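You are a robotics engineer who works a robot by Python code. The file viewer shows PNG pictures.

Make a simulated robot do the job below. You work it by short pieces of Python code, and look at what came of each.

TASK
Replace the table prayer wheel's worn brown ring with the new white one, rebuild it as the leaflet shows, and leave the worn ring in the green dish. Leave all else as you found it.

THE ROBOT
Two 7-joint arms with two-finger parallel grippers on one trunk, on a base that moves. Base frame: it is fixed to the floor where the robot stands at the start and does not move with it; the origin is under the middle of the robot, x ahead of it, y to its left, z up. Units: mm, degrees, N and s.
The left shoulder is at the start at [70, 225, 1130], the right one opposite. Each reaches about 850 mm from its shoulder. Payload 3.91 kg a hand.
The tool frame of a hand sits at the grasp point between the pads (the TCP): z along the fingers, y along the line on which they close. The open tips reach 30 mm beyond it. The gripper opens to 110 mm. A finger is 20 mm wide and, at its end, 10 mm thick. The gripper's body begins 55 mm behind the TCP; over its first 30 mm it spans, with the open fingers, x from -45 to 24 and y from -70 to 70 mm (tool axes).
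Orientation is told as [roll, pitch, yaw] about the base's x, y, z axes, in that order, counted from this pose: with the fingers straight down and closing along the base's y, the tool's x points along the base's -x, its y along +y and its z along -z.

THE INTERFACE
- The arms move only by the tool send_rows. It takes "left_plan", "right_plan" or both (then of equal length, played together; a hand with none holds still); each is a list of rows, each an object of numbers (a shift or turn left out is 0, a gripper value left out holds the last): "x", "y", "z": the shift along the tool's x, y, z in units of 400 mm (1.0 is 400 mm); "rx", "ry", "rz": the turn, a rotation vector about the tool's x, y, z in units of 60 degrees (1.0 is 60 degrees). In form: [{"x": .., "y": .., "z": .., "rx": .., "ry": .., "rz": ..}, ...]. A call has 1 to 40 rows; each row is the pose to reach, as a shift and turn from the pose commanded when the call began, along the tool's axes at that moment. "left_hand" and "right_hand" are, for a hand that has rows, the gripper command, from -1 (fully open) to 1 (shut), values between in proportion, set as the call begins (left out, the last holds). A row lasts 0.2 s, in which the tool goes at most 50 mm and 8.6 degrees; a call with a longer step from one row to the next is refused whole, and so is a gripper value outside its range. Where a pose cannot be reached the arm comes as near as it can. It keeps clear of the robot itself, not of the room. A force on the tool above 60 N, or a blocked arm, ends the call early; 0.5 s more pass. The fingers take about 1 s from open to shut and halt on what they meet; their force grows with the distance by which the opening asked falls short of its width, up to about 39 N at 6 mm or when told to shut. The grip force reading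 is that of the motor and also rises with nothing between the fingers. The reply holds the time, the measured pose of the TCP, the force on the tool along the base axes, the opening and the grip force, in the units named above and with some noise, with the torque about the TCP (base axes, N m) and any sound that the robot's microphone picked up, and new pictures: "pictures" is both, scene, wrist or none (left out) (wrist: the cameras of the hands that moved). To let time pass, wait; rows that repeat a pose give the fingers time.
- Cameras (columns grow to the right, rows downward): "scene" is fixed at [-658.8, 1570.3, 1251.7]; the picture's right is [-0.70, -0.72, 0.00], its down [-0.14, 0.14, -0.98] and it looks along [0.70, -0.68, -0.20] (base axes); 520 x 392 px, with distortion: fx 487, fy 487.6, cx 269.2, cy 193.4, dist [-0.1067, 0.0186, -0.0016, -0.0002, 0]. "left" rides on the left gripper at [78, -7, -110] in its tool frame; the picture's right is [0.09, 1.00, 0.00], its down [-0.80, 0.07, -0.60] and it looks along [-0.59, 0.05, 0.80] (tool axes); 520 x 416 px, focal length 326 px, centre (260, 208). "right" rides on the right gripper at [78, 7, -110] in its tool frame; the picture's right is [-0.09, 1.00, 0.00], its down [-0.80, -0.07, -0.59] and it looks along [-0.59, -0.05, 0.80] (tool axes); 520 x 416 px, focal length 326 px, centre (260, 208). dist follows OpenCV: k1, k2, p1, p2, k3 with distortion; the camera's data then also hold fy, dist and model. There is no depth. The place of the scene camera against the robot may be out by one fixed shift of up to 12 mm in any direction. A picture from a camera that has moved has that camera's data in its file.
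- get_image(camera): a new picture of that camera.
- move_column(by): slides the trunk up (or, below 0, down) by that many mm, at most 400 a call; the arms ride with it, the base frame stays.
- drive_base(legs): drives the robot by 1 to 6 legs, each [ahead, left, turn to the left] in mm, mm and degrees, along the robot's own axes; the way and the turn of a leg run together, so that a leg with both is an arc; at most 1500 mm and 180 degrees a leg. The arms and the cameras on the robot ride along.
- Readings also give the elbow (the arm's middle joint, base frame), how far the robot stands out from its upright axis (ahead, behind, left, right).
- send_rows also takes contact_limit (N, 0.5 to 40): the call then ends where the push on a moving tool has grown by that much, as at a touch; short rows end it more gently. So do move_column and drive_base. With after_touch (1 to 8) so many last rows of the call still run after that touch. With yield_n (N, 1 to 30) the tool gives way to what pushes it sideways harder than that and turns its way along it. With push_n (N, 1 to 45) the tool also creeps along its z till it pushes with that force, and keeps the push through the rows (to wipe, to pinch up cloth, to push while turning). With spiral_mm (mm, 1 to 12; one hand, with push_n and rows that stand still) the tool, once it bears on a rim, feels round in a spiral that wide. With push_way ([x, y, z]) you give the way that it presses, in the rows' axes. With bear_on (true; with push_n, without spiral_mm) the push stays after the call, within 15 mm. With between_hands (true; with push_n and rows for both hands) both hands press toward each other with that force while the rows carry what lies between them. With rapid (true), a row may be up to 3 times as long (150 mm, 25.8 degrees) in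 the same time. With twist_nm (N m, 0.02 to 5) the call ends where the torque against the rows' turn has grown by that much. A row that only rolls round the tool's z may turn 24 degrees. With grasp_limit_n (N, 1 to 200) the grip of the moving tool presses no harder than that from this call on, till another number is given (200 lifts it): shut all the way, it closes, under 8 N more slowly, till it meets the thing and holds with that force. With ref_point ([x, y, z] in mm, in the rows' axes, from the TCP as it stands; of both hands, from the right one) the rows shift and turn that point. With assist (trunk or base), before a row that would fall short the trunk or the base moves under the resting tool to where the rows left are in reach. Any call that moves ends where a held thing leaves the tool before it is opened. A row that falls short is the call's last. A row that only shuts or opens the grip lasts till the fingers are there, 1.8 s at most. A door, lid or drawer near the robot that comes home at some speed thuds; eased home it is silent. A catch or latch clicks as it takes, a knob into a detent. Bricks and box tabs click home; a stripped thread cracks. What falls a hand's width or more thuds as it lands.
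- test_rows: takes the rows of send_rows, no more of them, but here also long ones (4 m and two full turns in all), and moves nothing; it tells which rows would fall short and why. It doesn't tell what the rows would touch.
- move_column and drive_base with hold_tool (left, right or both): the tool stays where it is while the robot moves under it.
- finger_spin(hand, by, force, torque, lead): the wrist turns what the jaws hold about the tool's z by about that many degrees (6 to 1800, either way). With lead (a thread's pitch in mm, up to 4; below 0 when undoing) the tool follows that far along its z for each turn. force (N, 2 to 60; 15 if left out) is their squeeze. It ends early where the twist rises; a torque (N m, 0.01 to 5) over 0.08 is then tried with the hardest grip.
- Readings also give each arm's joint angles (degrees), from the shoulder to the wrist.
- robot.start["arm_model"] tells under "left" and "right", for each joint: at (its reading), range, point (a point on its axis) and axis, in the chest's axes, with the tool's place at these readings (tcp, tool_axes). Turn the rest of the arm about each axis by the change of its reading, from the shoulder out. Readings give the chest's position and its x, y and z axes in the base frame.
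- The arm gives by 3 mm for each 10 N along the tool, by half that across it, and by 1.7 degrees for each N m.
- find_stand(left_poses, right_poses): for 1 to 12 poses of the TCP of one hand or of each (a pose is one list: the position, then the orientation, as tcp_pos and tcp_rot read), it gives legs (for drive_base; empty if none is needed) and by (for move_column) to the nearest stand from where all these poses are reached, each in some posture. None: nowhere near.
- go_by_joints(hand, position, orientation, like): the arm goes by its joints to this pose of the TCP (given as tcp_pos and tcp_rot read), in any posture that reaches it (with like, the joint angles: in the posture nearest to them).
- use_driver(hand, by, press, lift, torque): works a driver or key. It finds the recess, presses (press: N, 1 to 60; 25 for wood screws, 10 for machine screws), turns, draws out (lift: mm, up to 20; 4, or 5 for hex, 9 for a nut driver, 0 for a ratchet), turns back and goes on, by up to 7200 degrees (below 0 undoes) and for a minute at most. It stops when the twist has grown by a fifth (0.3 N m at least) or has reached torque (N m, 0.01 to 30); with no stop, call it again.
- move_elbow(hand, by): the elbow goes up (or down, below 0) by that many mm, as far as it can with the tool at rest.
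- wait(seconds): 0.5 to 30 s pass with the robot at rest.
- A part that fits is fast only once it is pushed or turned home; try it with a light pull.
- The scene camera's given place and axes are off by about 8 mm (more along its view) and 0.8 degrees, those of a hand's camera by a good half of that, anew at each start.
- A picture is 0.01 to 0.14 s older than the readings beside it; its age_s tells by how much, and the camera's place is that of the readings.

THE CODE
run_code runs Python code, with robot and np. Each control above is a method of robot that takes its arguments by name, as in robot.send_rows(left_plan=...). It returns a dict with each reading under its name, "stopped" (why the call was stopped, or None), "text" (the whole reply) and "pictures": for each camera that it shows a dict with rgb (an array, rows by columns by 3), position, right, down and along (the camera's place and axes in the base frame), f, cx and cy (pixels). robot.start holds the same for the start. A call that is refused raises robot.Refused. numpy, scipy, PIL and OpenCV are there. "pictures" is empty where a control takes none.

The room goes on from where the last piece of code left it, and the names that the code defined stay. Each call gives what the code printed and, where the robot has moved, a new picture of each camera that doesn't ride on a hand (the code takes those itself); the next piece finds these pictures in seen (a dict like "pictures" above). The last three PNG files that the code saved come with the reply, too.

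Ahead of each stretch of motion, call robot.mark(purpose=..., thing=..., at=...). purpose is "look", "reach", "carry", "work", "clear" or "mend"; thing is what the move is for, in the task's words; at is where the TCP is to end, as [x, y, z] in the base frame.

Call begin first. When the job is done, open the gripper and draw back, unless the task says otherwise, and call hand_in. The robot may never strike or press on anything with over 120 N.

Request:
begin()

```text
The code runs in /workdir/runs/start0.
clock: 0.0
left_tcp_pos: [351.4, 504.3, 1102.5]
left_tcp_rot: [-0.1, 0.1, 0.0]
left_contact_force: [0.8, 0.7, 0.3]
left_torque: [0.02, -0.02, -0.02]
left_gripper_width: 109.9
left_finger_force: 0.1
left_joint angles: [8.0, 137.9, -8.8, 98.3, -83.9, 47.0, 93.6]
left_elbow: [59.1, 426.5, 1351.2]
right_tcp_pos: [440.9, 50.0, 1048.9]
right_tcp_rot: [-0.2, 0.1, 0.0]
right_contact_force: [0.2, -0.2, -0.4]
right_torque: [0.0, 0.0, 0.0]
right_gripper_width: 110.0
right_finger_force: 0.1
right_joint angles: [146.9, -2.3, -124.4, 92.7, -49.0, 55.0, -172.1]
right_elbow: [243.1, -197.1, 1373.4]
trunk travel left (down, up): [-625.0, 315.0]
robot x, y, heading: [-1.0, 1.0, -0.2]
stands out: [487.0, 265.0, 574.0, 286.0]
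chest position: [2.8, 2.2, 1131.1]
chest axes: [[1.0, 0.0, -0.0031], [0.0, 1.0, -0.0022], [0.0031, 0.0022, 1.0]]
at 0 s; pictures: scene
```

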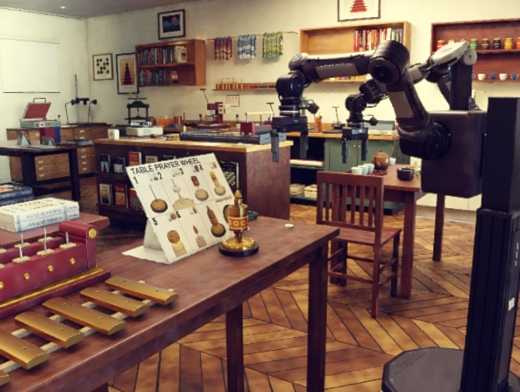

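```python
from PIL import Image
import cv2
print(robot.start.keys())
print(robot.start['arm_model'])
def sv(p,name,s=2,crop=None):
    im=Image.fromarray(np.asarray(p['rgb']).astype(np.uint8))
    if crop: im=im.crop(crop)
    im=im.resize((int(im.width*s),int(im.height*s)),Image.LANCZOS); im.save(name)
P={}
for c in ['scene','left','right']:
    r=robot.get_image(camera=c)
    p=r['pictures'][c]; P[c]=p
    print(c,{k:v for k,v in p.items() if k!='rgb'})
sv(P['scene'],'s.png',5,(100,140,350,290))
sv(P['left'],'l.png');sv(P['right'],'r.png')
```

```text
dict_keys(['stopped', 'text', 'clock', 'left_tcp_pos', 'left_tcp_rot', 'left_contact_force', 'left_torque', 'left_gripper_width', 'left_finger_force', 'left_joint angles', 'left_elbow', 'right_tcp_pos', 'right_tcp_rot', 'right_contact_force', 'right_torque', 'right_gripper_width', 'right_finger_force', 'right_joint angles', 'right_elbow', 'trunk travel left (down, up)', 'robot x, y, heading', 'stands out', 'chest position', 'chest axes', 'pictures', 'arm_model'])
{'left': {'at': [7.96, 137.87, -8.79, 98.29, -83.86, 46.97, 93.6], 'range': [[-66.0, 170.0], [-23.0, 147.0], [-147.0, 147.0], [2.0, 144.0], [-84.0, 84.0], [-115.0, 115.0], [-172.0, 172.0]], 'point': [[66.5, 152.5, 0.7], [66.5, 222.5, 0.9], [57.1, 282.7, 67.1], [54.9, 425.5, 222.4], [340.0, 443.5, 217.7], [343.7, 498.4, 166.7], [344.0, 498.6, 111.7]], 'axis': [[0.0, -1.0, -0.0022], [0.9899, -0.0003, 0.1414], [0.1049, -0.6691, -0.7357], [-0.0576, 0.7344, -0.6762], [-0.0393, -0.6785, -0.7336], [-0.998, 0.063, -0.0048], [-0.005, -0.0035, 1.0]], 'slides': [False, False, False, False, False, False, False], 'tcp': [344.7, 499.1, -23.3], 'tool_axes': [[-1.0, 0.0003, -0.005], [0.0002, 1.0, 0.0035], [0.005, 0.0035, -1.0]]}, 'right': {'at': [146.86, -2.25, -124.36, 92.71,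 -49.05, 54.96, -172.11], 'range': [[-66.0, 170.0], [-23.0, 147.0], [-147.0, 147.0], [2.0, 144.0], [-84.0, 84.0], [-115.0, 115.0], [-172.0, 172.0]], 'point': [[66.5, -157.5, 0.0], [66.5, -227.5, -0.1], [115.5, -224.1, 75.4], [238.8, -199.8, 244.8], [372.5, 36.3, 155.2], [433.6, 44.8, 112.5], [433.8, 45.0, 57.5]], 'axis': [[0.0, -1.0, -0.0022], [0.839, 0.0012, -0.5441], [0.5437, 0.0375, 0.8384], [-0.7046, 0.563, 0.4318], [0.5647, 0.0764, 0.8218], [-0.1373, 0.9905, 0.0022], [0.005, 0.0029, -1.0]], 'slides': [False, False, False, False, False, False, False], 'tcp': [434.5, 45.4, -77.5], 'tool_axes': [[-1.0, 0.0, -0.005], [0.0, 1.0, 0.0029], [0.005, 0.0029, -1.0]]}}
scene {'position': array([-658.8, 1570.3, 1251.7]), 'right': array([-0.6954, -0.7186,  0.    ]), 'down': array([-0.1402,  0.1356, -0.9808]), 'along': array([ 0.7048, -0.6821, -0.195 ]), 'f': 487.0, 'cx': 269.2, 'cy': 193.4, 'fy': 487.6, 'dist': array([-0.1067,  0.0186, -0.0016, -0.0002,  0.    ]), 'model': 'radial', 'age_s': 0.055}
left {'position': array([ 274. ,  498.4, 1212.2]), 'right': array([-0.0889,  0.996 , -0.0017]), 'down': array([0.8011, 0.0725, 0.5942]), 'along': array([ 0.5918,  0.0516, -0.8044]), 'f': 326.3, 'cx': 260.0, 'cy': 208.0, 'age_s': 0.018}
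right {'position': array([ 363.4,   55.9, 1159.6]), 'right': array([ 0.0867,  0.9962, -0.0021]), 'down': array([ 0.8015, -0.0685,  0.5941]), 'along': array([ 0.5916, -0.0532, -0.8044]), 'f': 326.3, 'cx': 260.0, 'cy': 208.0, 'age_s': 0.019}
at 0 s; pictures: s.png, l.png, r.png
```

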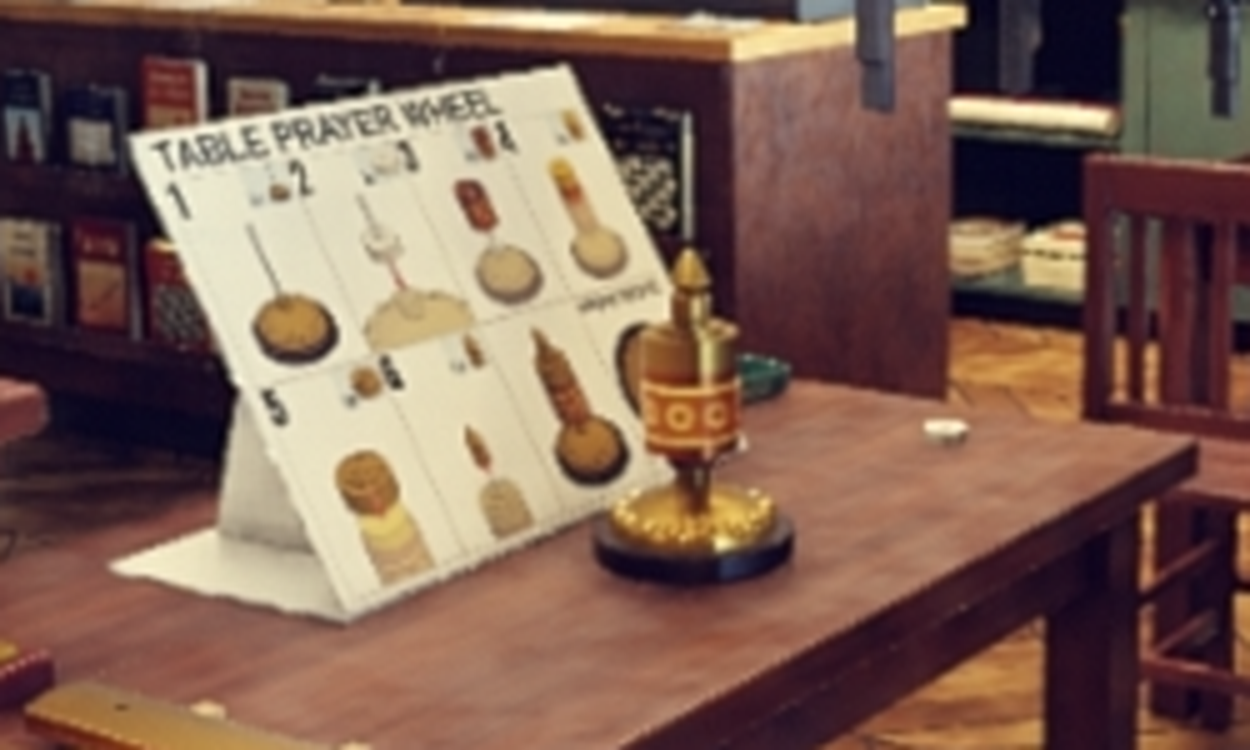

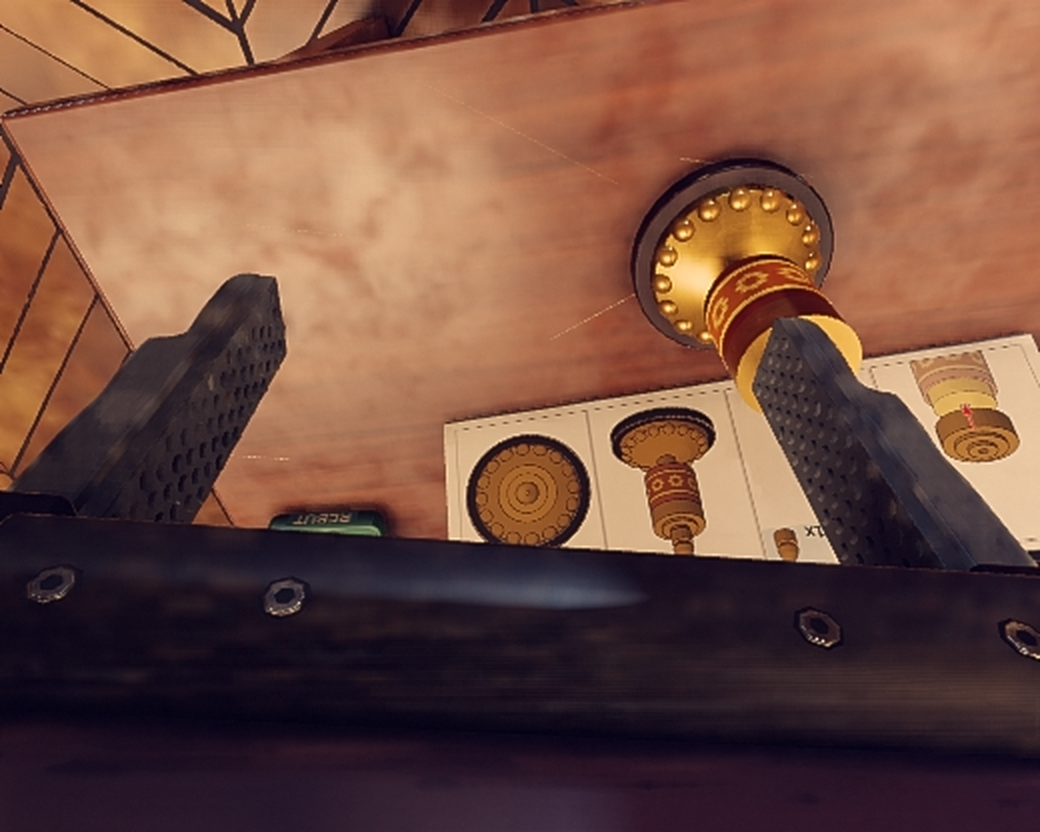

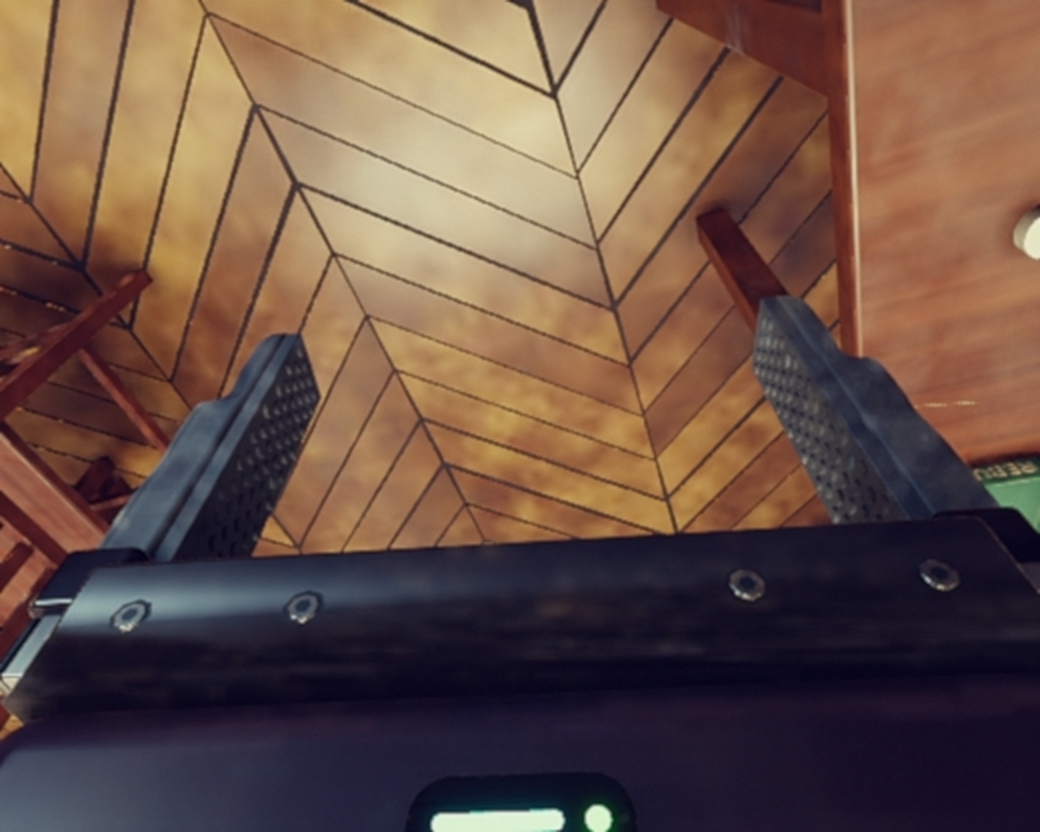

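```python
from scipy.spatial.transform import Rotation as Rot
def ray(p,u,v):
    if 'dist' in p:
        K=np.array([[p['f'],0,p['cx']],[0,p['fy'],p['cy']],[0,0,1]])
        x,y=cv2.undistortPoints(np.array([[[u,v]]],float),K,np.array(p['dist']))[0,0]
    else: x,y=(u-p['cx'])/p['f'],(v-p['cy'])/p['f']
    d=x*np.array(p['right'])+y*np.array(p['down'])+np.array(p['along'])
    return np.array(p['position'],float),d/np.linalg.norm(d)
def proj(p,X):
    X=np.atleast_2d(np.array(X,float))-p['position']
    c=np.stack([X@p['right'],X@p['down'],X@p['along']],1)
    if 'dist' in p:
        K=np.array([[p['f'],0,p['cx']],[0,p['fy'],p['cy']],[0,0,1]])
        return cv2.projectPoints(c,np.zeros(3),np.zeros(3),K,np.array(p['dist']))[0][:,0]
    return np.stack([p['cx']+p['f']*c[:,0]/c[:,2],p['cy']+p['f']*c[:,1]/c[:,2]],1)
def tri(*rs):
    A=np.zeros((3,3));b=np.zeros(3)
    for o,d in rs:
        M=np.eye(3)-np.outer(d,d);A+=M;b+=M@o
    X=np.linalg.solve(A,b)
    return X.round(1),[round(float(np.linalg.norm(np.cross(X-o,d))),1) for o,d in rs]
def onz(p,u,v,z):
    o,d=ray(p,u,v);return (o+d*(z-o[2])/d[2]).round(1)
S,L,R_=P['scene'],P['left'],P['right']
def s5(u,v): return ray(S,100+u/5,140+v/5)
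print('table corner',tri(s5(1195,440),ray(L,2,60)))
print('leaf corner',tri(s5(345,620),ray(L,1031/2,335/2)))
print('base',tri(s5(693,535),ray(L,732/2,258/2)))
print('ring',tri(s5(945,428),ray(R_,1042/2,232/2)))
# average
ims=[robot.get_image(camera='scene')['pictures']['scene']['rgb'].astype(float) for i in range(12)]
Sa=dict(S);Sa['rgb']=np.mean(ims,0)
sv(Sa,'s.png',8,(120,145,270,270))
sv(Sa,'s2.png',2.5)
sv(L,'l.png',4,(200,60,520,290))
```

```text
table corner (array([395.2, 192.1, 782.3]), [2.3, 2.3])
leaf corner (array([466.9, 878. , 798.4]), [6.7, 6.7])
base (array([430.2, 650. , 803.9]), [3.1, 3.1])
ring (array([520.2, 335.1, 797.2]), [5.3, 5.3])
at 0 s; pictures: s.png, s2.png, l.png
```

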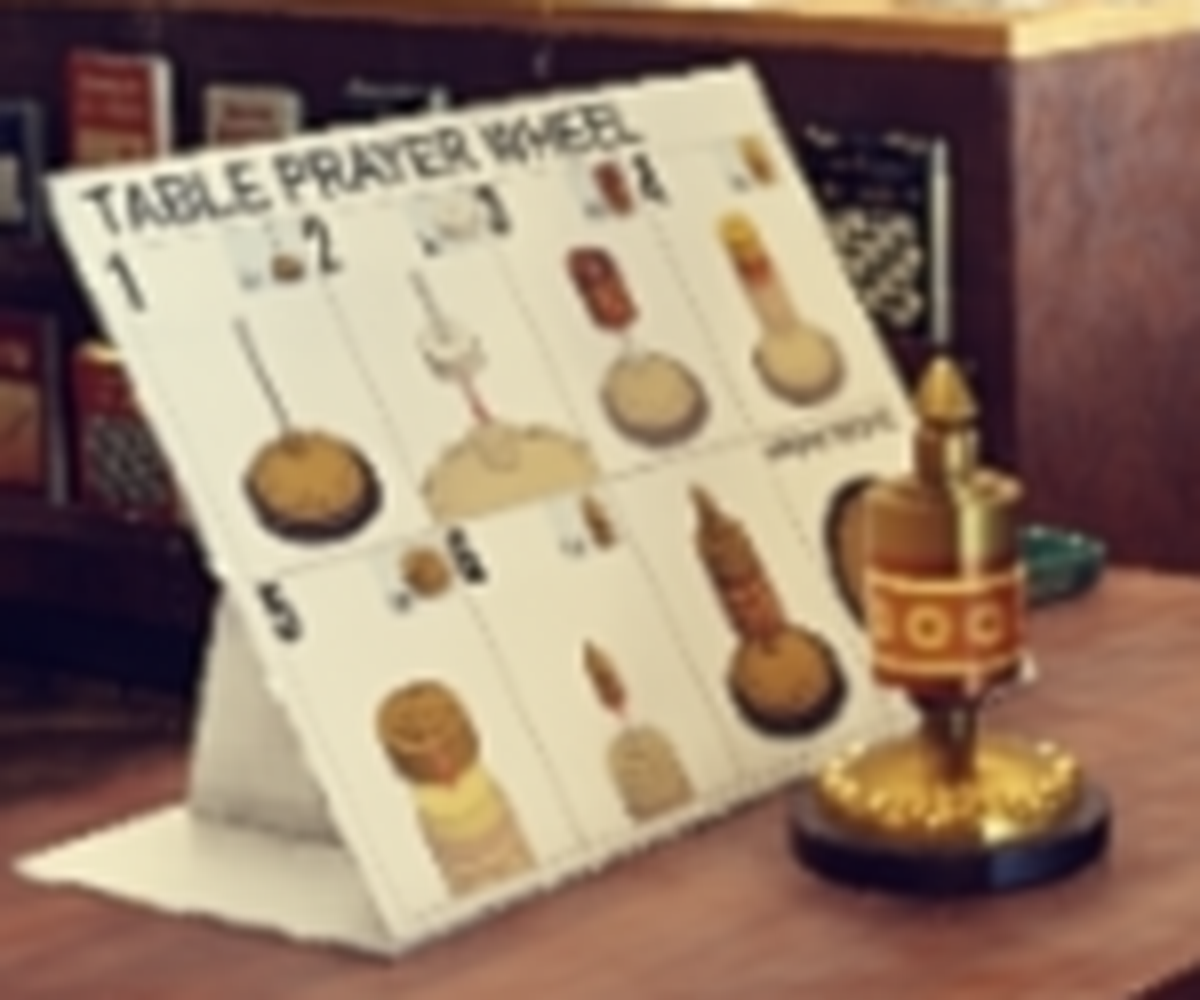

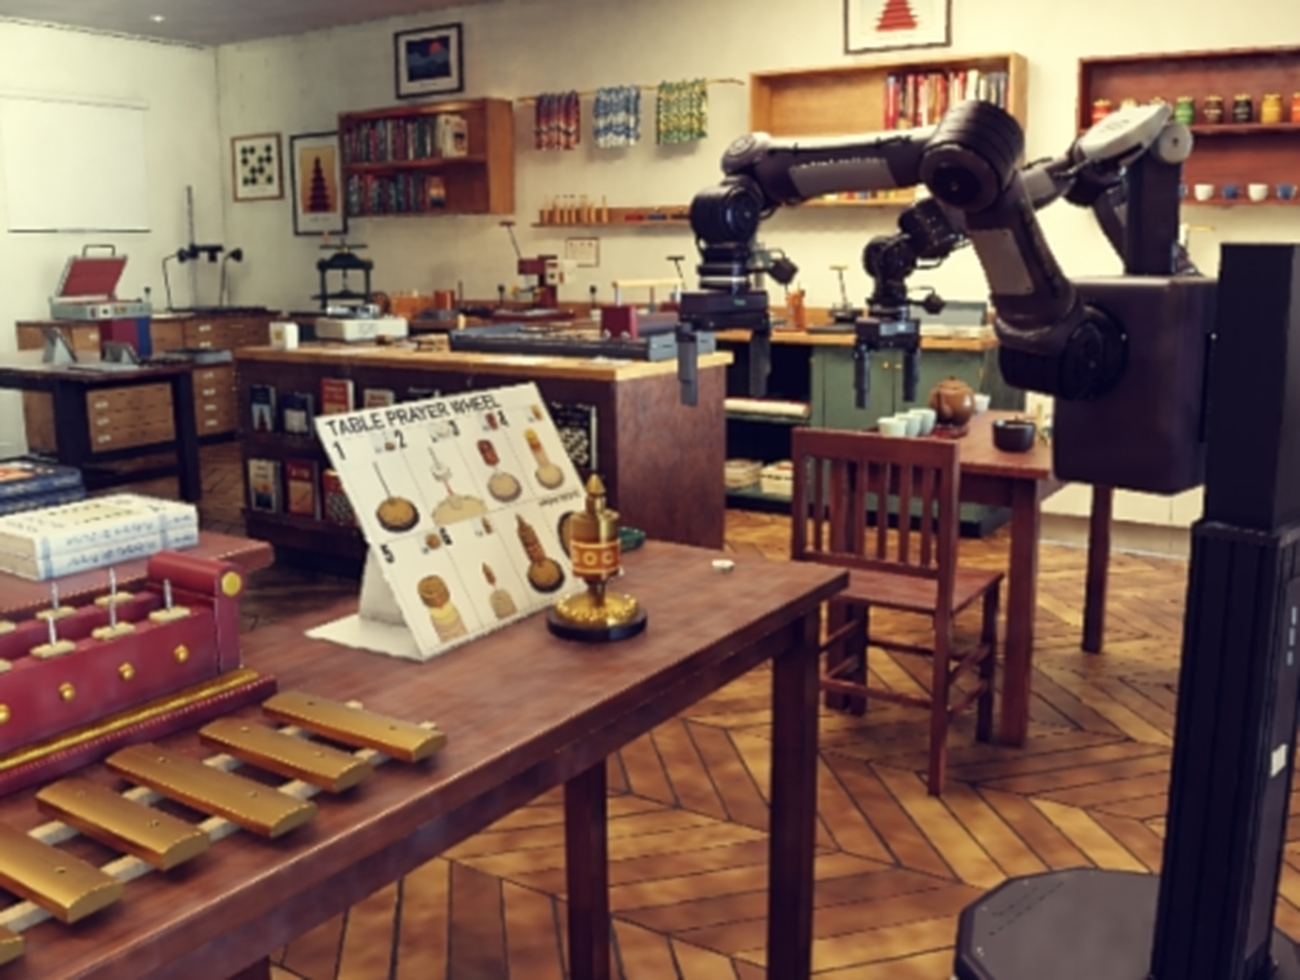

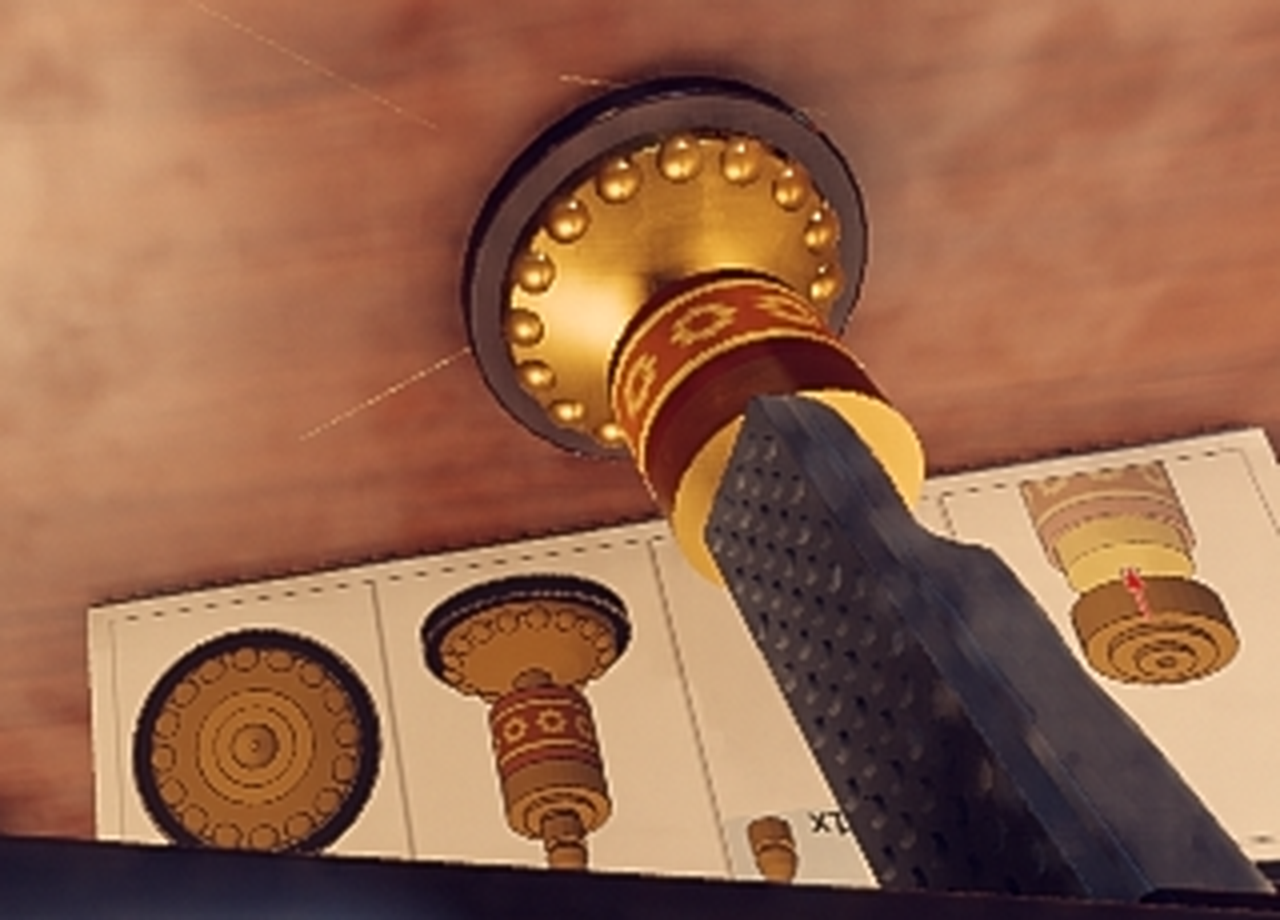

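```python
zt=785
for n,(u,v) in dict(corner=(2,60),edge=(330,0),side=(66,175),lf1=(222,212),lf2=(515.5,167.5),dish=(165,262)).items(): print(n,onz(L,u,v,zt))
for n,(u,v) in dict(corner=(848,572),edge=(265,950),lf=(425,660),dish=(628,543),ring=(722,568),xyl=(445,750),back=(600,535),lfoot=(305,636)).items(): print('S',n,onz(S,u/2.5,v/2.5,zt))
for n,(u,v) in dict(e1=(848,0),e2=(860,355),dish=(1000,475),ring=(1040,232)).items(): print('R',n,onz(R_,u/2,v/2,zt))
def s8(u,v): return ray(S,120+u/8,145+v/8)
def hz(r,xy):
    o,d=r; t=((np.array(xy)-o[:2])@d[:2])/(d[:2]@d[:2]); return (o+t*d).round(1)
for n,uv in dict(top=(942,355),cone=(945,415),neck=(945,430),lidtop=(945,490),lidbot=(945,545),drumbot=(950,685),stembot=(950,770),basetop=(950,815),basebot=(950,850),bl=(790,830),br=(1112,830),dl=(868,620),dr=(1025,620)).items(): print(n,hz(s8(*uv),(430,650)))
sv(Sa,'s.png',12,(210,180,270,265))
```

```text
corner [393.  192.2 785. ]
edge [296.4 577.5 785. ]
side [552.9 227.3 785. ]
lf1 [602.1 464.4 785. ]
lf2 [479.4 897.9 785. ]
dish [728.3 361.3 785. ]
S corner [382.1 211.5 785. ]
S edge [  54.4 1265.1  785. ]
S lf [482.7 859.6 785. ]
S dish [731.6 323.5 785. ]
S ring [524.6 325.5 785. ]
S xyl [254.3 984.9 785. ]
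S back [802.8 320.5 785. ]
S lfoot [656.1 919.7 785. ]
R e1 [402.7 211.3 785. ]
R e2 [607.8 261.3 785. ]
R dish [725.8 391.2 785. ]
R ring [530.7 348.3 785. ]
top [428.5 648.2 981.1]
cone [427.9 647.6 958.3]
neck [428.  647.6 952.6]
lidtop [428.2 647.9 929.7]
lidbot [428.4 648.1 908.5]
drumbot [427.6 647.2 854. ]
stembot [427.9 647.5 820.6]
basetop [428.1 647.7 802.7]
basebot [428.2 647.9 788.7]
bl [465.6 695.7 798.6]
br [386.  602.5 796.4]
dl [446.9 670.8 880.1]
dr [408.6 625.8 879.1]
at 0 s; pictures: s.png
```

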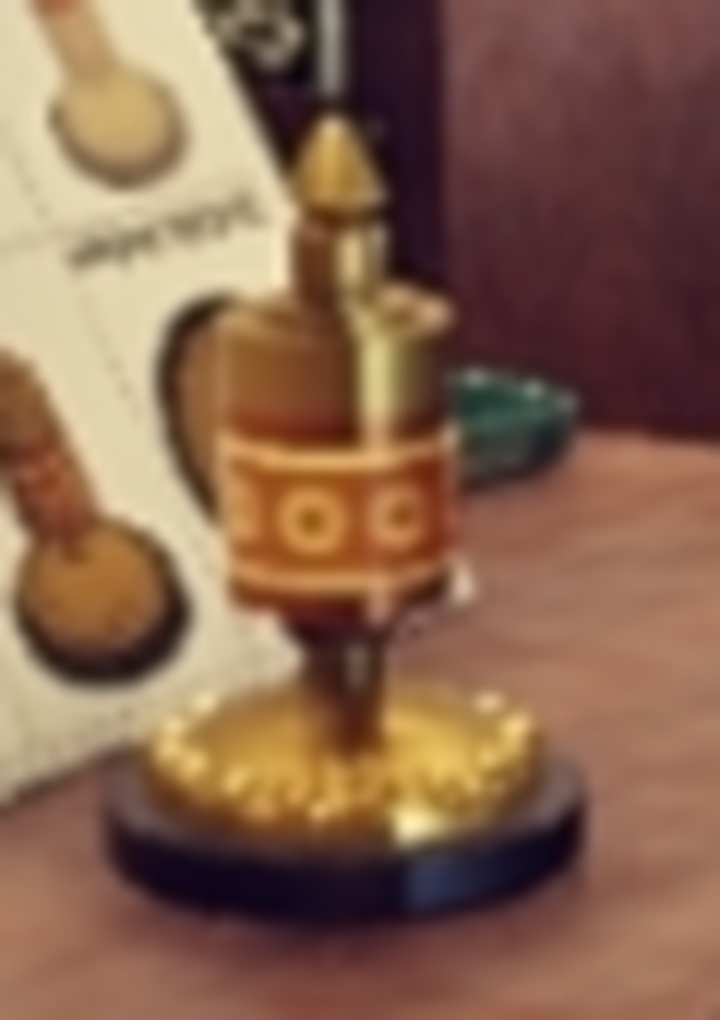

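```python
from scipy.optimize import least_squares
AM=robot.start['arm_model']
R0=np.diag([-1.,1,-1])
def rpy2R(r): return Rot.from_euler('xyz',r,degrees=True).as_matrix()@R0
def R2rpy(R): return Rot.from_matrix(R@R0).as_euler('xyz',degrees=True)
def ori(h,th):
    h,th=np.radians([h,th])
    z=np.array([np.sin(th)*np.cos(h),np.sin(th)*np.sin(h),-np.cos(th)])
    x=np.array([np.cos(th)*np.cos(h),np.cos(th)*np.sin(h),np.sin(th)])
    return np.stack([x,np.cross(z,x),z],1)
def fk(hand,q):
    m=AM[hand];R=np.eye(3);t=np.zeros(3);pts=[]
    for i in range(7):
        a=np.array(m['axis'][i]);a=a/np.linalg.norm(a);p=np.array(m['point'][i])
        pts.append(R@p+t)
        Ri=Rot.from_rotvec(a*np.radians(q[i]-m['at'][i])).as_matrix()
        t=R@(p-Ri@p)+t;R=R@Ri
    return R@np.array(m['tcp'])+t,R@np.array(m['tool_axes']).T,pts
def ik(hand,p,R,q0,w=0.02,chest=np.array([3,2,1131.])):
    rg=np.array(AM[hand]['range']);q0=np.clip(q0,rg[:,0]+.1,rg[:,1]-.1)
    def f(q):
        a,b,_=fk(hand,q)
        return np.r_[a+chest-p,200*Rot.from_matrix(b@R.T).as_rotvec(),w*(q-q0)]
    s=least_squares(f,q0,bounds=(rg[:,0],rg[:,1]),max_nfev=60)
    return s.x,np.linalg.norm(s.fun[:6]),fk(hand,s.x)[2][3]+chest
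rng=np.random.default_rng(0)
def sols(hand,p,R,n=10):
    rg=np.array(AM[hand]['range'])
    for i in range(n):
        q,e,el=ik(hand,np.array(p,float),R,rng.uniform(rg[:,0],rg[:,1])*.8)
        if e<1: print('  ',q.round(0),'elbow',el.round(0))
print('L drum');sols('left',[458,65,880],ori(-50,90))
print('L look');sols('left',[330,200,1030],ori(-10,90))
print('R finial');sols('right',[450,60,960],ori(30,35))
print('R ring');sols('right',[460,-263,810],ori(0,35))
print('R dish');sols('right',[680,-295,820],ori(0,35))
```

```text
L drum
   [  80.   55. -138.  118.   52.   -1. -118.] elbow [ 248.  462. 1086.]
   [ -17.    7.    4.  118.  -51.   -1. -166.] elbow [  5. 265. 841.]
   [ -14.   -8.   14.  116.  -67.   -8. -172.] elbow [ 17. 189. 838.]
   [  -2.   52.  -36.  120.    1.    8. -142.] elbow [ 78. 455. 940.]
   [ -15.   32.  -13.  120.  -24.    6. -154.] elbow [ 23. 380. 878.]
   [  -4.   51.  -34.  120.   -1.    8. -143.] elbow [ 73. 451. 934.]
   [  40.   64.  -89.  119.   29.    5. -129.] elbow [ 165.  486. 1020.]
   [  23.   63.  -69.  120.   21.    7. -132.] elbow [137. 484. 995.]
L look
R finial
   [  30.    1.  -52.  119.   37. -107.  172.] elbow [ 232. -217.  878.]
   [  30.    2.  -53.  119.   38. -107.  172.] elbow [ 233. -218.  879.]
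   [ 91.  17. -80. 113. -84. -27. -28.] elbow [ 362. -296. 1139.]
   [  30.    1.  -52.  119.   37. -107.  172.] elbow [ 232. -217.  878.]
R ring
   [ 46.  75. -64. 126. -51. -42. -59.] elbow [ 145. -510. 1069.]
   [ -0.  44.  -3. 124. -72. -56. -80.] elbow [  89. -434.  915.]
   [  3. -19.   4. 123.  84. -76.  83.] elbow [ 105. -131.  848.]
   [ 65.  76. -85. 126. -48. -40. -56.] elbow [ 155. -511. 1092.]
   [  3. -18.   3. 123.  84. -77.  84.] elbow [ 104. -134.  847.]
   [ 61.  76. -81. 126. -49. -40. -56.] elbow [ 153. -511. 1088.]
R dish
   [110. -14. 147.  79.  29.  -4.  19.] elbow [ 351. -165. 1219.]
   [  91.   46. -110.   77.  -42.  -13.  -61.] elbow [ 291. -429. 1128.]
   [ 33.  -9.  16.  79.  28. -72. 137.] elbow [ 246. -183.  891.]
   [ 47. -23.  38.  74.  55. -58.  94.] elbow [ 288. -119.  953.]
   [ 107.   38. -138.   79.  -29.   -5.  -45.] elbow [ 308. -399. 1187.]
   [ 65.  47. -68.  75. -53. -28. -80.] elbow [ 271. -431. 1045.]
   [ 69.  47. -74.  75. -51. -26. -77.] elbow [ 274. -433. 1057.]
   [  99.   43. -123.   78.  -36.   -9.  -54.] elbow [ 299. -418. 1156.]
   [ 30.  -4.  13.  81.  12. -74. 155.] elbow [ 236. -207.  881.]
at 0 s; pictures: none, as the robot has not moved
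```

```python
def best(hand,p,R,cz,q0):
    rg=np.array(AM[hand]['range']);mid=rg.mean(1);hf=(rg[:,1]-rg[:,0])/2;chest=np.array([3,2,cz])
    def f(q):
        a,b,_=fk(hand,q)
        return np.r_[a+chest-p,200*Rot.from_matrix(b@R.T).as_rotvec(),3*((q-mid)/hf)**3]
    s=least_squares(f,q0,bounds=(rg[:,0],rg[:,1]),max_nfev=50)
    return s.x.round(0),round(np.linalg.norm(s.fun[:6]),1),(fk(hand,s.x)[2][3]+chest).round(0)
qL=np.array([40,64,-89,119,29,5,-129.]);qR=np.array([80,50,-90,100,-40,-30,-50.])
for cz in [1131,1230]:
  for X in [470,520]:
    print(cz,X)
    for n,h,p,R in [('drum','left',[X,65,880],ori(-45,90)),('drumup','left',[X,65,1010],ori(-45,90)),('aside','left',[X-50,230,1010],ori(-35,90)),('look','left',[X-30,200,1030],ori(-15,80)),('fin','right',[X-12,60,960],ori(30,35)),('finup','right',[X-12,60,1020],ori(30,35)),('old','right',[X-12,60,865],ori(30,35)),('ring','right',[X,-263,810],ori(0,35)),('ring30','right',[X,-263,810],ori(30,35)),('dish','right',[X+225,-295,820],ori(0,35))]:
        print('  ',n,*best(h,np.array(p,float),R,cz,qL if h=='left' else qR))
```

```text
1131 470
   drum [  32.   62.  -81.  119.   29.    1. -132.] 0.0 [ 157.  480. 1000.]
   drumup [  41.   71.  -69.  135.   16.  -12. -119.] 0.0 [ 150.  503. 1051.]
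   aside [  16.  110.  -64.  141.   45.    6. -110.] 0.1 [  55.  512. 1218.]
   look [ -40.  147.  -18.  144.   82.  -39. -102.] 29.8 [ 244.  393. 1310.]
   fin [ 117.   16. -106.  115.  -59.  -12.  -20.] 0.0 [ 333. -289. 1262.]
   finup [ 127.   17. -104.  114.  -60.   -2.  -19.] 0.0 [ 307. -293. 1302.]
   old [  97.   17. -105.  111.  -59.  -29.  -30.] 0.0 [ 361. -293. 1162.]
   ring [ 49.  73. -67. 124. -51. -41. -59.] 0.0 [ 153. -508. 1069.]
   ring30 [ 39.  80. -57. 120. -42. -16. -94.] 0.0 [ 121. -518. 1084.]
   dish [ 71.  45. -76.  70. -50. -24. -78.] 0.0 [ 285. -423. 1061.]
1131 520
   drum [  39.   57.  -81.  111.   25.    2. -126.] 0.0 [184. 467. 996.]
   drumup [  47.   66.  -70.  126.   11.  -10. -115.] 0.0 [ 178.  491. 1043.]
   aside [   9.  103.  -49.  134.   37.    3. -105.] 0.0 [  74.  520. 1185.]
   look [  22.   90.  -41.  144.   11.  -38. -102.] 0.1 [  88.  525. 1127.]
   fin [ 113.   17. -105.  106.  -59.  -11.  -30.] 0.0 [ 342. -293. 1240.]
   finup [ 122.   16. -105.  105.  -59.   -2.  -28.] 0.0 [ 320. -292. 1284.]
   old [  92.   18. -100.  102.  -58.  -28.  -42.] 0.0 [ 361. -300. 1139.]
   ring [ 58.  67. -73. 114. -52. -38. -60.] 0.0 [ 187. -494. 1065.]
   ring30 [ 54.  73. -69. 110. -45. -14. -95.] 0.0 [ 160. -506. 1073.]
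   dish [ 73.  34. -75.  51. -49. -20. -86.] 0.0 [ 319. -379. 1061.]
1230 470
   drum [  28.   52.  -85.  102.   35.   11. -133.] 0.0 [ 164.  449. 1055.]
   drumup [  34.   64.  -78.  124.   26.   -2. -130.] 0.0 [ 155.  487. 1112.]
   aside [   4.   92.  -64.  129.   47.   12. -121.] 0.0 [  79.  525. 1227.]
   look [  10.   83.  -64.  142.   46.  -26. -135.] 0.1 [  88.  520. 1180.]
   fin [  96.   17. -105.  111.  -59.  -30.  -31.] 0.0 [ 361. -294. 1256.]
   finup [ 110.   16. -106.  114.  -59.  -19.  -23.] 0.0 [ 347. -288. 1326.]
   old [ 47.  22. -73. 103. -53. -57. -77.] 0.0 [ 283. -320. 1041.]
   ring [ 24.  67. -58. 113. -27. -45. -83.] 0.0 [ 135. -494. 1111.]
   ring30 [  31.   72.  -64.  109.  -27.  -18. -107.] 0.0 [ 133. -506. 1141.]
   dish [ 58.  39. -71.  60. -38. -24. -90.] 0.0 [ 281. -400. 1106.]
1230 520
   drum [  34.   48.  -86.   94.   33.   12. -128.] 0.0 [ 191.  434. 1053.]
   drumup [  40.   60.  -79.  116.   22.   -1. -124.] 0.0 [ 181.  475. 1107.]
   aside [  10.   86.  -59.  123.   38.   10. -118.] 0.0 [  86.  523. 1197.]
   look [  24.   79.  -67.  134.   35.  -30. -126.] 0.0 [ 108.  515. 1165.]
   fin [  91.   18. -100.  102.  -58.  -28.  -42.] 0.0 [ 361. -301. 1232.]
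   finup [ 105.   17. -104.  105.  -58.  -18.  -34.] 0.0 [ 353. -294. 1303.]
   old [ 55.  21. -76.  94. -51. -49. -78.] 0.0 [ 308. -312. 1068.]
   ring [ 33.  61. -61. 104. -32. -42. -83.] 0.0 [ 166. -478. 1098.]
   ring30 [  41.   66.  -70.  100.  -31.  -15. -106.] 0.0 [ 167. -492. 1129.]
   dish [ 65.  27. -76.  38. -37. -16. -94.] 0.0 [ 322. -345. 1117.]
at 0 s; pictures: none, as the robot has not moved
```

```python
robot.mark(purpose='reach',thing='table prayer wheel',at=[377,621,1049])
r=robot.drive_base(legs=[[18,466,14.3]])
print(r['text'])
def cams(cs=('left','right'),n=1):
    out={}
    for c in cs:
        ps=[robot.get_image(camera=c)['pictures'][c] for i in range(n)]
        p=dict(ps[-1]);p['rgb']=np.mean([q['rgb'] for q in ps],0)
        for k in ['position','right','down','along']: p[k]=np.mean([q[k] for q in ps],0)
        out[c]=p
    return out
C1=cams(n=4);sv(C1['left'],'l.png');sv(C1['right'],'r.png')
```

```text
clock: 3.6
left_tcp_pos: [180.6, 1029.9, 1102.5]
left_tcp_rot: [-0.2, 0.1, 14.1]
left_contact_force: [-0.5, 0.0, 1.1]
left_torque: [-0.01, 0.01, 0.01]
left_gripper_width: 109.9
left_finger_force: 0.0
left_joint angles: [7.9, 137.9, -8.8, 98.2, -83.9, 47.0, 93.5]
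left_elbow: [-83.7, 884.6, 1354.3]
right_tcp_pos: [378.3, 611.7, 1049.1]
right_tcp_rot: [-0.2, 0.0, 14.1]
right_contact_force: [-0.1, 0.1, 0.4]
right_torque: [0.04, 0.03, 0.0]
right_gripper_width: 110.0
right_finger_force: 0.1
right_joint angles: [146.9, -2.4, -124.4, 92.6, -49.1, 55.1, -172.1]
right_elbow: [247.7, 324.0, 1375.8]
trunk travel left (down, up): [-625.0, 315.0]
robot x, y, heading: [-38.6, 454.4, 14.1]
stands out: [487.0, 265.0, 575.0, 285.0]
chest position: [-35.6, 459.1, 1128.1]
chest axes: [[0.97, 0.2431, -0.003], [-0.2431, 0.97, -0.003], [0.0022, 0.0036, 1.0]]
at 4 s; pictures: scene, l.png, r.png
```

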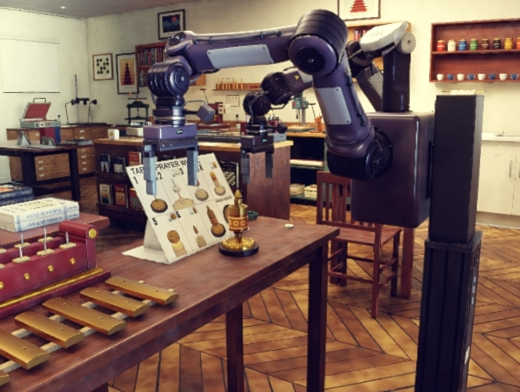

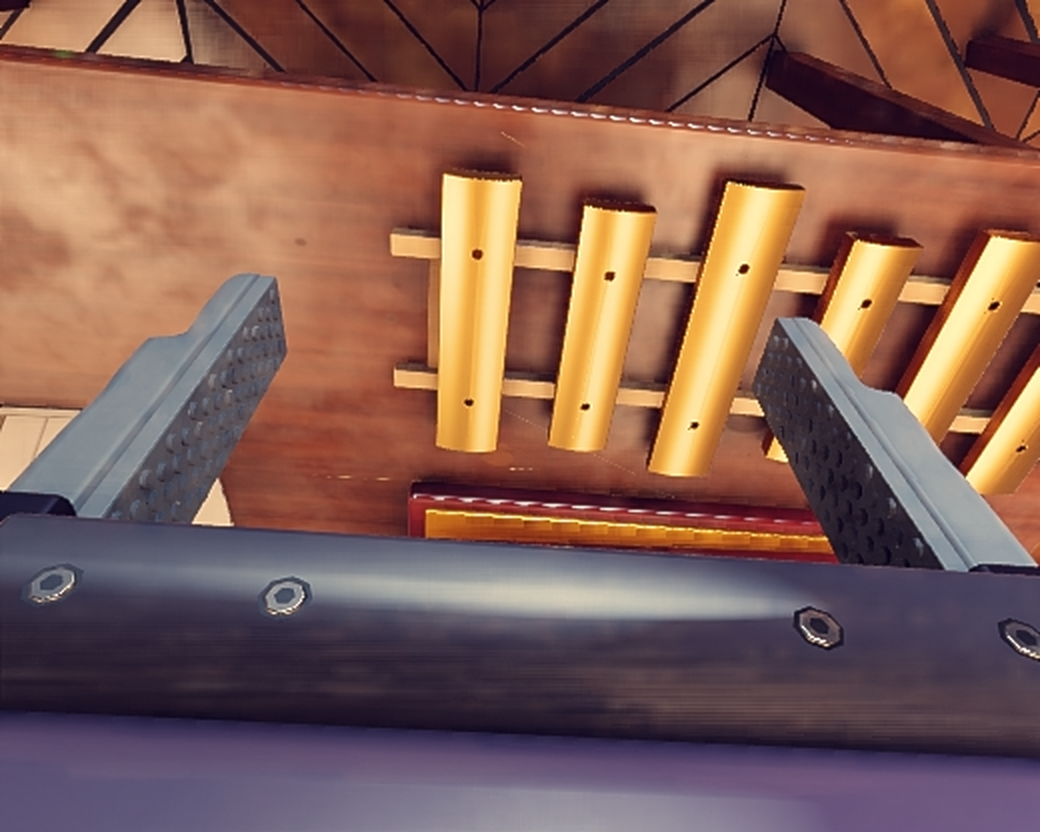

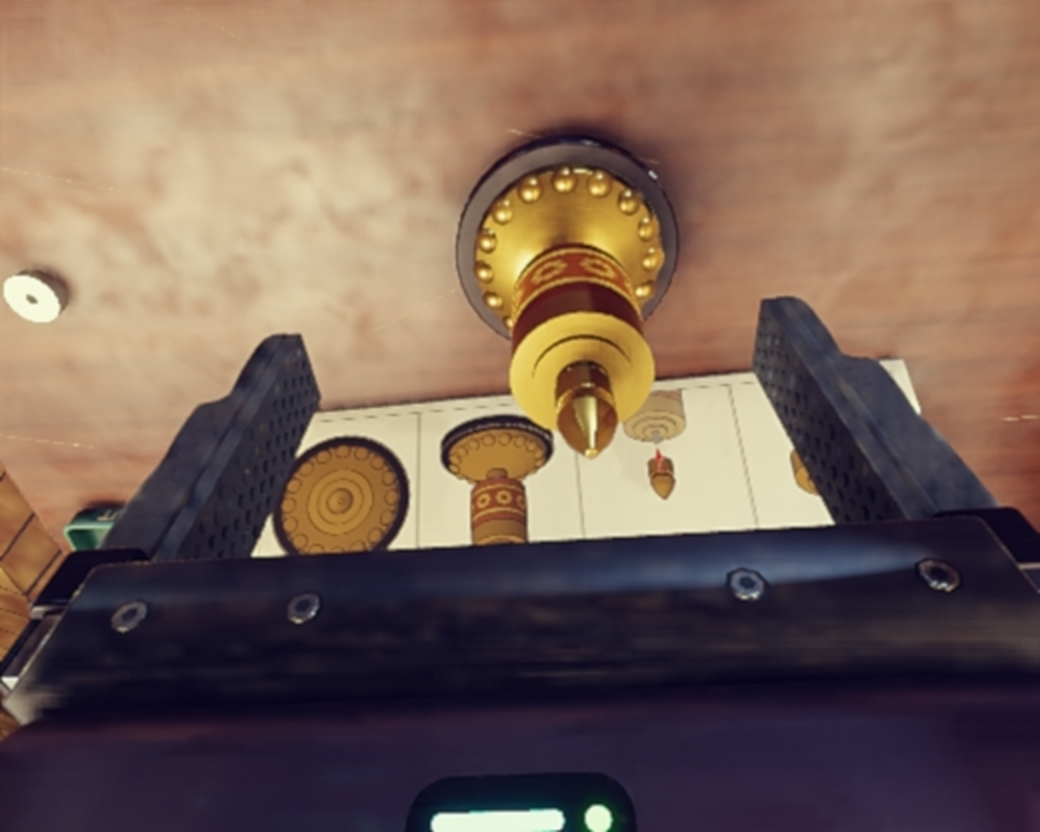

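```python
H0=14.1;O=np.array([-38.6,454.4,0]);RZ=Rot.from_euler('z',H0,degrees=True).as_matrix()
def w(p): return O+RZ@np.array(p,float)
def loc(p): return (RZ.T@(np.array(p,float)-O)).round(1)
def oriw(h,th): return ori(h+H0,th)
CMD={}
def sync(r,hands=('left','right')):
    for h in hands: CMD[h]=(np.array(r[h+'_tcp_pos'],float),rpy2R(r[h+'_tcp_rot']))
sync(r)
def rows(hand,poses):
    p0,Rc=CMD[hand];out=[]
    for p,R in poses:
        d=Rc.T@(p-p0)/400;v=Rot.from_matrix(Rc.T@R).as_rotvec(degrees=True)/60
        out.append(dict(x=d[0],y=d[1],z=d[2],rx=v[0],ry=v[1],rz=v[2]))
    return [{k:float(v) for k,v in o.items()} for o in out]
def steps(hand,poses):
    a=[CMD[hand]]+list(poses)
    return max(np.linalg.norm(a[i+1][0]-a[i][0]) for i in range(len(poses))),max(np.degrees(Rot.from_matrix(a[i][1].T@a[i+1][1]).magnitude()) for i in range(len(poses)))
def show(r):
    print('t',r['clock'],'stopped',r['stopped'])
    for h in ['left','right']:
        print(h,'pos',r[h+'_tcp_pos'],'loc',loc(r[h+'_tcp_pos']),'rot',r[h+'_tcp_rot'],'F',r[h+'_contact_force'],'T',r[h+'_torque'],'w',r[h+'_gripper_width'],'gf',r[h+'_finger_force'],'q',r[h+'_joint angles'],'el',loc(r[h+'_elbow']))
    for ln in r['text'].split('\n'):
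        if not ln.startswith(('clock','left_','right_','trunk','robot x','stands','chest')): print('>>',ln)
def go(left=None,right=None,**kw):
    a={}
    if left: a['left_plan']=rows('left',left)
    if right: a['right_plan']=rows('right',right)
    r=robot.send_rows(**a,**kw)
    for h,pl in (('left',left),('right',right)):
        if pl:
            if r['stopped'] or any(k in kw for k in('push_n','yield_n')): sync(r,(h,))
            else: CMD[h]=pl[-1]
    show(r);return r
def ss(t): t=np.clip(t,0,1);return t*t*(3-2*t)
def trap(t,a=.15):
    t=np.clip(t,0,1);v=1/(1-a)
    return v*t*t/(2*a) if t<a else (1-v*(1-t)**2/(2*a) if t>1-a else v*(t-a/2))
Rc=C1['right']
print('tip',tri(ray(Rc,591/2,453/2),s8(942,357)))
print('base',tri(ray(Rc,568/2,243/2),ray(L,732/2,258/2)))
print('ring',tri(ray(Rc,32/2,299/2),s5(945,426)))
N=34
lp0=loc(CMD['left'][0]);rp0=loc(CMD['right'][0]);print(lp0,rp0)
def lpath(t):
    s=trap(t,.1)
    mid=np.array([480,420,1060.]);e=np.array([470,200,1045.])
    p=(1-s)**2*lp0+2*s*(1-s)*mid+s*s*e
    return w(p),oriw(180-200*s,78*ss((s-.3)/.7))
def rpath(t):
    s=trap(t,.15)
    p=rp0+(np.array([470,-70,1040.])-rp0)*ss(s*1.5)
    return w(p),oriw(180-150*s,35*ss((s-.4)/.6))
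LP=[lpath((i+1)/N) for i in range(N)];RP=[rpath((i+1)/N) for i in range(N)]
print(steps('left',LP),steps('right',RP))
t=robot.test_rows(left_plan=rows('left',LP),right_plan=rows('right',RP));print(t['text'])
```

```text
tip (array([436.8, 645.1, 981.1]), [3.8, 3.8])
base (array([426. , 645.4, 822.3]), [0.4, 0.4])
ring (array([523.9, 328.3, 793. ]), [2.1, 2.1])
[ 352.8  504.8 1102.5] [ 442.7   51.  1049.1]
(np.float64(13.619736937736795), np.float64(8.513178957606875)) (np.float64(9.664003460309345), np.float64(6.0050430104981345))
left hand would fall short: row 27, 28, 29, 30, 31, 32, 33, 34 (row 27: joint 4, 5 at its end (1 is at the shoulder); short by 6.0 mm and 4.0 degrees; the last pose is in reach with the trunk moved by 50.0 mm; with assist the robot looks for a place from which the rows are in reach)
at 4 s; pictures: scene
```

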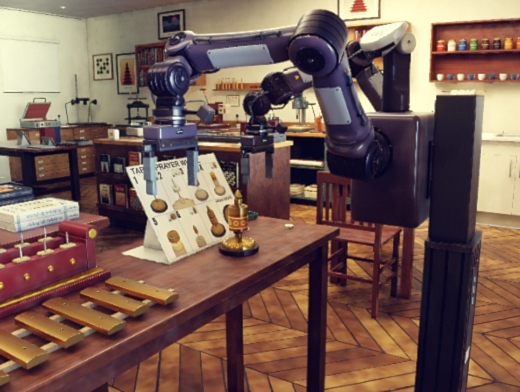

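```python
N=36
for e,hh,th in [([490,215,1000.],-28,88),([500,215,990.],-28,88),([480,230,990.],-32,88)]:
    def lpath(t):
        s=trap(t,.1)
        mid=np.array([490,420,1040.])
        p=(1-s)**2*lp0+2*s*(1-s)*mid+s*s*np.array(e)
        return w(p),oriw(180+(hh-180)*s,th*np.clip((s-.25)/.75,0,1)**1.2)
    LP=[lpath((i+1)/N) for i in range(N)];RP=[rpath((i+1)/N) for i in range(N)]
    print(steps('left',LP),steps('right',RP))
    t=robot.test_rows(left_plan=rows('left',LP),right_plan=rows('right',RP));print(t['text'])
    more=LP[1::2]+[(w(np.array(e)+(np.array([440,130,880])-e)*s),oriw(hh+(-45-hh)*s,90)) for s in (.3,.6,1)]+[(w([500,70,z]),oriw(-45,90)) for z in (880,940,1000)]+[(w([470,230,1000]),oriw(-45,90))]
    print(robot.test_rows(left_plan=rows('left',more))['text'])
print(loc([430,647,0]))
```

```text
(np.float64(12.330660156842901), np.float64(7.694783420499744)) (np.float64(9.123819363125767), np.float64(5.6706908883014515))
left hand would fall short: row 30, 31, 32, 33, 34, 35, 36 (row 30: joint 2, 5 at its end (1 is at the shoulder); short by 13.0 mm and 307.0 degrees; another posture of the arm reaches the last pose; with assist the robot looks for a place from which the rows are in reach)
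left hand would fall short: row 15, 16, 17, 18, 19, 20, 21, 22, 23, 24, 25 (row 15: joint 2, 5 at its end (1 is at the shoulder); short by 22.0 mm and 301.0 degrees; another posture of the arm reaches the last pose; with assist the robot looks for a place from which the rows are in reach)
(np.float64(12.506378804363557), np.float64(7.694783420499744)) (np.float64(9.123819363125767), np.float64(5.6706908883014515))
left hand would fall short: row 30, 31, 32, 33, 34, 35, 36 (row 30: joint 2, 5 at its end (1 is at the shoulder); short by 13.0 mm and 307.0 degrees; another posture of the arm reaches the last pose; with assist the robot looks for a place from which the rows are in reach)
left hand would fall short: row 15, 16, 17, 18, 19, 20, 21, 22, 23, 24, 25 (row 15: joint 2, 5 at its end (1 is at the shoulder); short by 22.0 mm and 301.0 degrees; another posture of the arm reaches the last pose; with assist the robot looks for a place from which the rows are in reach)
(np.float64(11.62329625994717), np.float64(7.798033433881635)) (np.float64(9.123819363125767), np.float64(5.6706908883014515))
left hand would fall short: row 29, 30, 31, 32, 33, 34, 35, 36 (row 29: joint 4 at its end (1 is at the shoulder); short by 5.0 mm and 3.0 degrees; another posture of the arm reaches the last pose; with assist the robot looks for a place from which the rows are in reach)
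left hand would fall short: row 15, 16, 17, 18, 19, 20, 21, 22, 23, 24, 25 (row 15: joint 2, 5 at its end (1 is at the shoulder); short by 20.0 mm and 284.0 degrees; another posture of the arm reaches the last pose; with assist the robot looks for a place from which the rows are in reach)
[501.4  72.6   0. ]
at 4 s; pictures: scene
```

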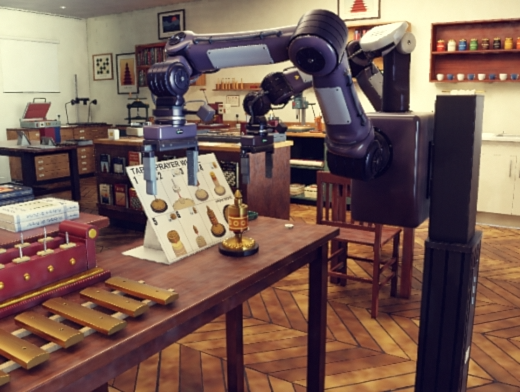

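```python
q0=np.array(r['left_joint angles']);ch=np.array([4,4,1128.])
for e,hh,th in [([490,215,1000.],-28,88),([480,230,1010.],-28,86)]:
  q1,err,el=best('left',np.array(e),ori(hh,th),1128,qL);print(q1,err,el)
  for s in np.linspace(0,1,11):
    p,R,pts=fk('left',q0+(q1-q0)*s);p=p+ch
    print(round(s,1),p.round(0),'tips',(p+R@[0,65,30]).round(0),(p+R@[0,-65,30]).round(0),'cam',(p+R@[78,0,-110]).round(0),'el',(pts[3]+ch).round(0))
```

```text
[   9.   94.  -44.  135.   30.  -10. -110.] 0.0 [  82.  525. 1141.]
0.0 [ 349.  503. 1105.] tips [ 349.  569. 1075.] [ 349.  439. 1075.] cam [ 270.  503. 1215.] el [  59.  429. 1351.]
0.1 [ 373.  507. 1058.] tips [ 406.  564. 1030.] [ 344.  450. 1026.] cam [ 297.  545. 1162.] el [  61.  447. 1334.]
0.2 [ 399.  496. 1013.] tips [457. 531. 991.] [350. 459. 976.] cam [ 339.  566. 1112.] el [  63.  462. 1315.]
0.3 [424. 472. 974.] tips [494. 477. 962.] [370. 460. 929.] cam [ 387.  561. 1068.] el [  65.  476. 1296.]
0.4 [447. 436. 943.] tips [515. 413. 944.] [402. 448. 889.] cam [ 431.  532. 1037.] el [  67.  489. 1275.]
0.5 [467. 393. 924.] tips [520. 347. 937.] [442. 421. 863.] cam [ 463.  486. 1022.] el [  70.  500. 1254.]
0.6 [481. 346. 918.] tips [514. 285. 938.] [483. 382. 856.] cam [ 477.  432. 1021.] el [  72.  509. 1232.]
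0.7 [491. 300. 925.] tips [504. 233. 946.] [518. 338. 870.] cam [ 472.  380. 1032.] el [  75.  516. 1209.]
0.8 [495. 261. 942.] tips [494. 191. 959.] [541. 299. 903.] cam [ 454.  334. 1048.] el [  78.  522. 1186.]
0.9 [494. 232. 967.] tips [488. 161. 976.] [551. 271. 947.] cam [ 426.  296. 1064.] el [  81.  525. 1163.]
1.0 [490. 216. 996.] tips [486. 145. 995.] [547. 259. 994.] cam [ 396.  267. 1078.] el [  84.  527. 1139.]
[   8.  103.  -44.  137.   33.   -9. -104.] 0.1 [  76.  519. 1187.]
0.0 [ 349.  503. 1105.] tips [ 349.  569. 1075.] [ 349.  439. 1075.] cam [ 270.  503. 1215.] el [  59.  429. 1351.]
0.1 [ 373.  507. 1061.] tips [ 406.  565. 1034.] [ 344.  450. 1028.] cam [ 296.  544. 1166.] el [  61.  443. 1337.]
0.2 [ 398.  498. 1019.] tips [456. 533. 998.] [350. 461. 982.] cam [ 337.  565. 1119.] el [  62.  456. 1323.]
0.3 [422. 475. 982.] tips [493. 482. 970.] [368. 464. 937.] cam [ 384.  561. 1079.] el [  64.  468. 1307.]
0.4 [444. 442. 954.] tips [513. 420. 953.] [399. 454. 900.] cam [ 427.  534. 1050.] el [  66.  479. 1292.]
0.5 [462. 401. 935.] tips [517. 355. 946.] [437. 430. 875.] cam [ 458.  490. 1036.] el [  68.  489. 1275.]
0.6 [476. 356. 929.] tips [511. 296. 947.] [476. 393. 868.] cam [ 471.  439. 1035.] el [  70.  498. 1258.]
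0.7 [484. 312. 935.] tips [499. 245. 954.] [509. 352. 881.] cam [ 466.  388. 1045.] el [  72.  506. 1240.]
0.8 [487. 274. 952.] tips [488. 204. 968.] [531. 314. 913.] cam [ 447.  344. 1061.] el [  73.  512. 1222.]
0.9 [485. 246. 978.] tips [480. 175. 985.] [540. 287. 956.] cam [ 419.  308. 1078.] el [  75.  518. 1204.]
1.0 [ 480.  232. 1007.] tips [ 476.  160. 1005.] [ 537.  275. 1004.] cam [ 388.  281. 1092.] el [  77.  522. 1185.]
at 4 s; pictures: none, as the robot has not moved
```

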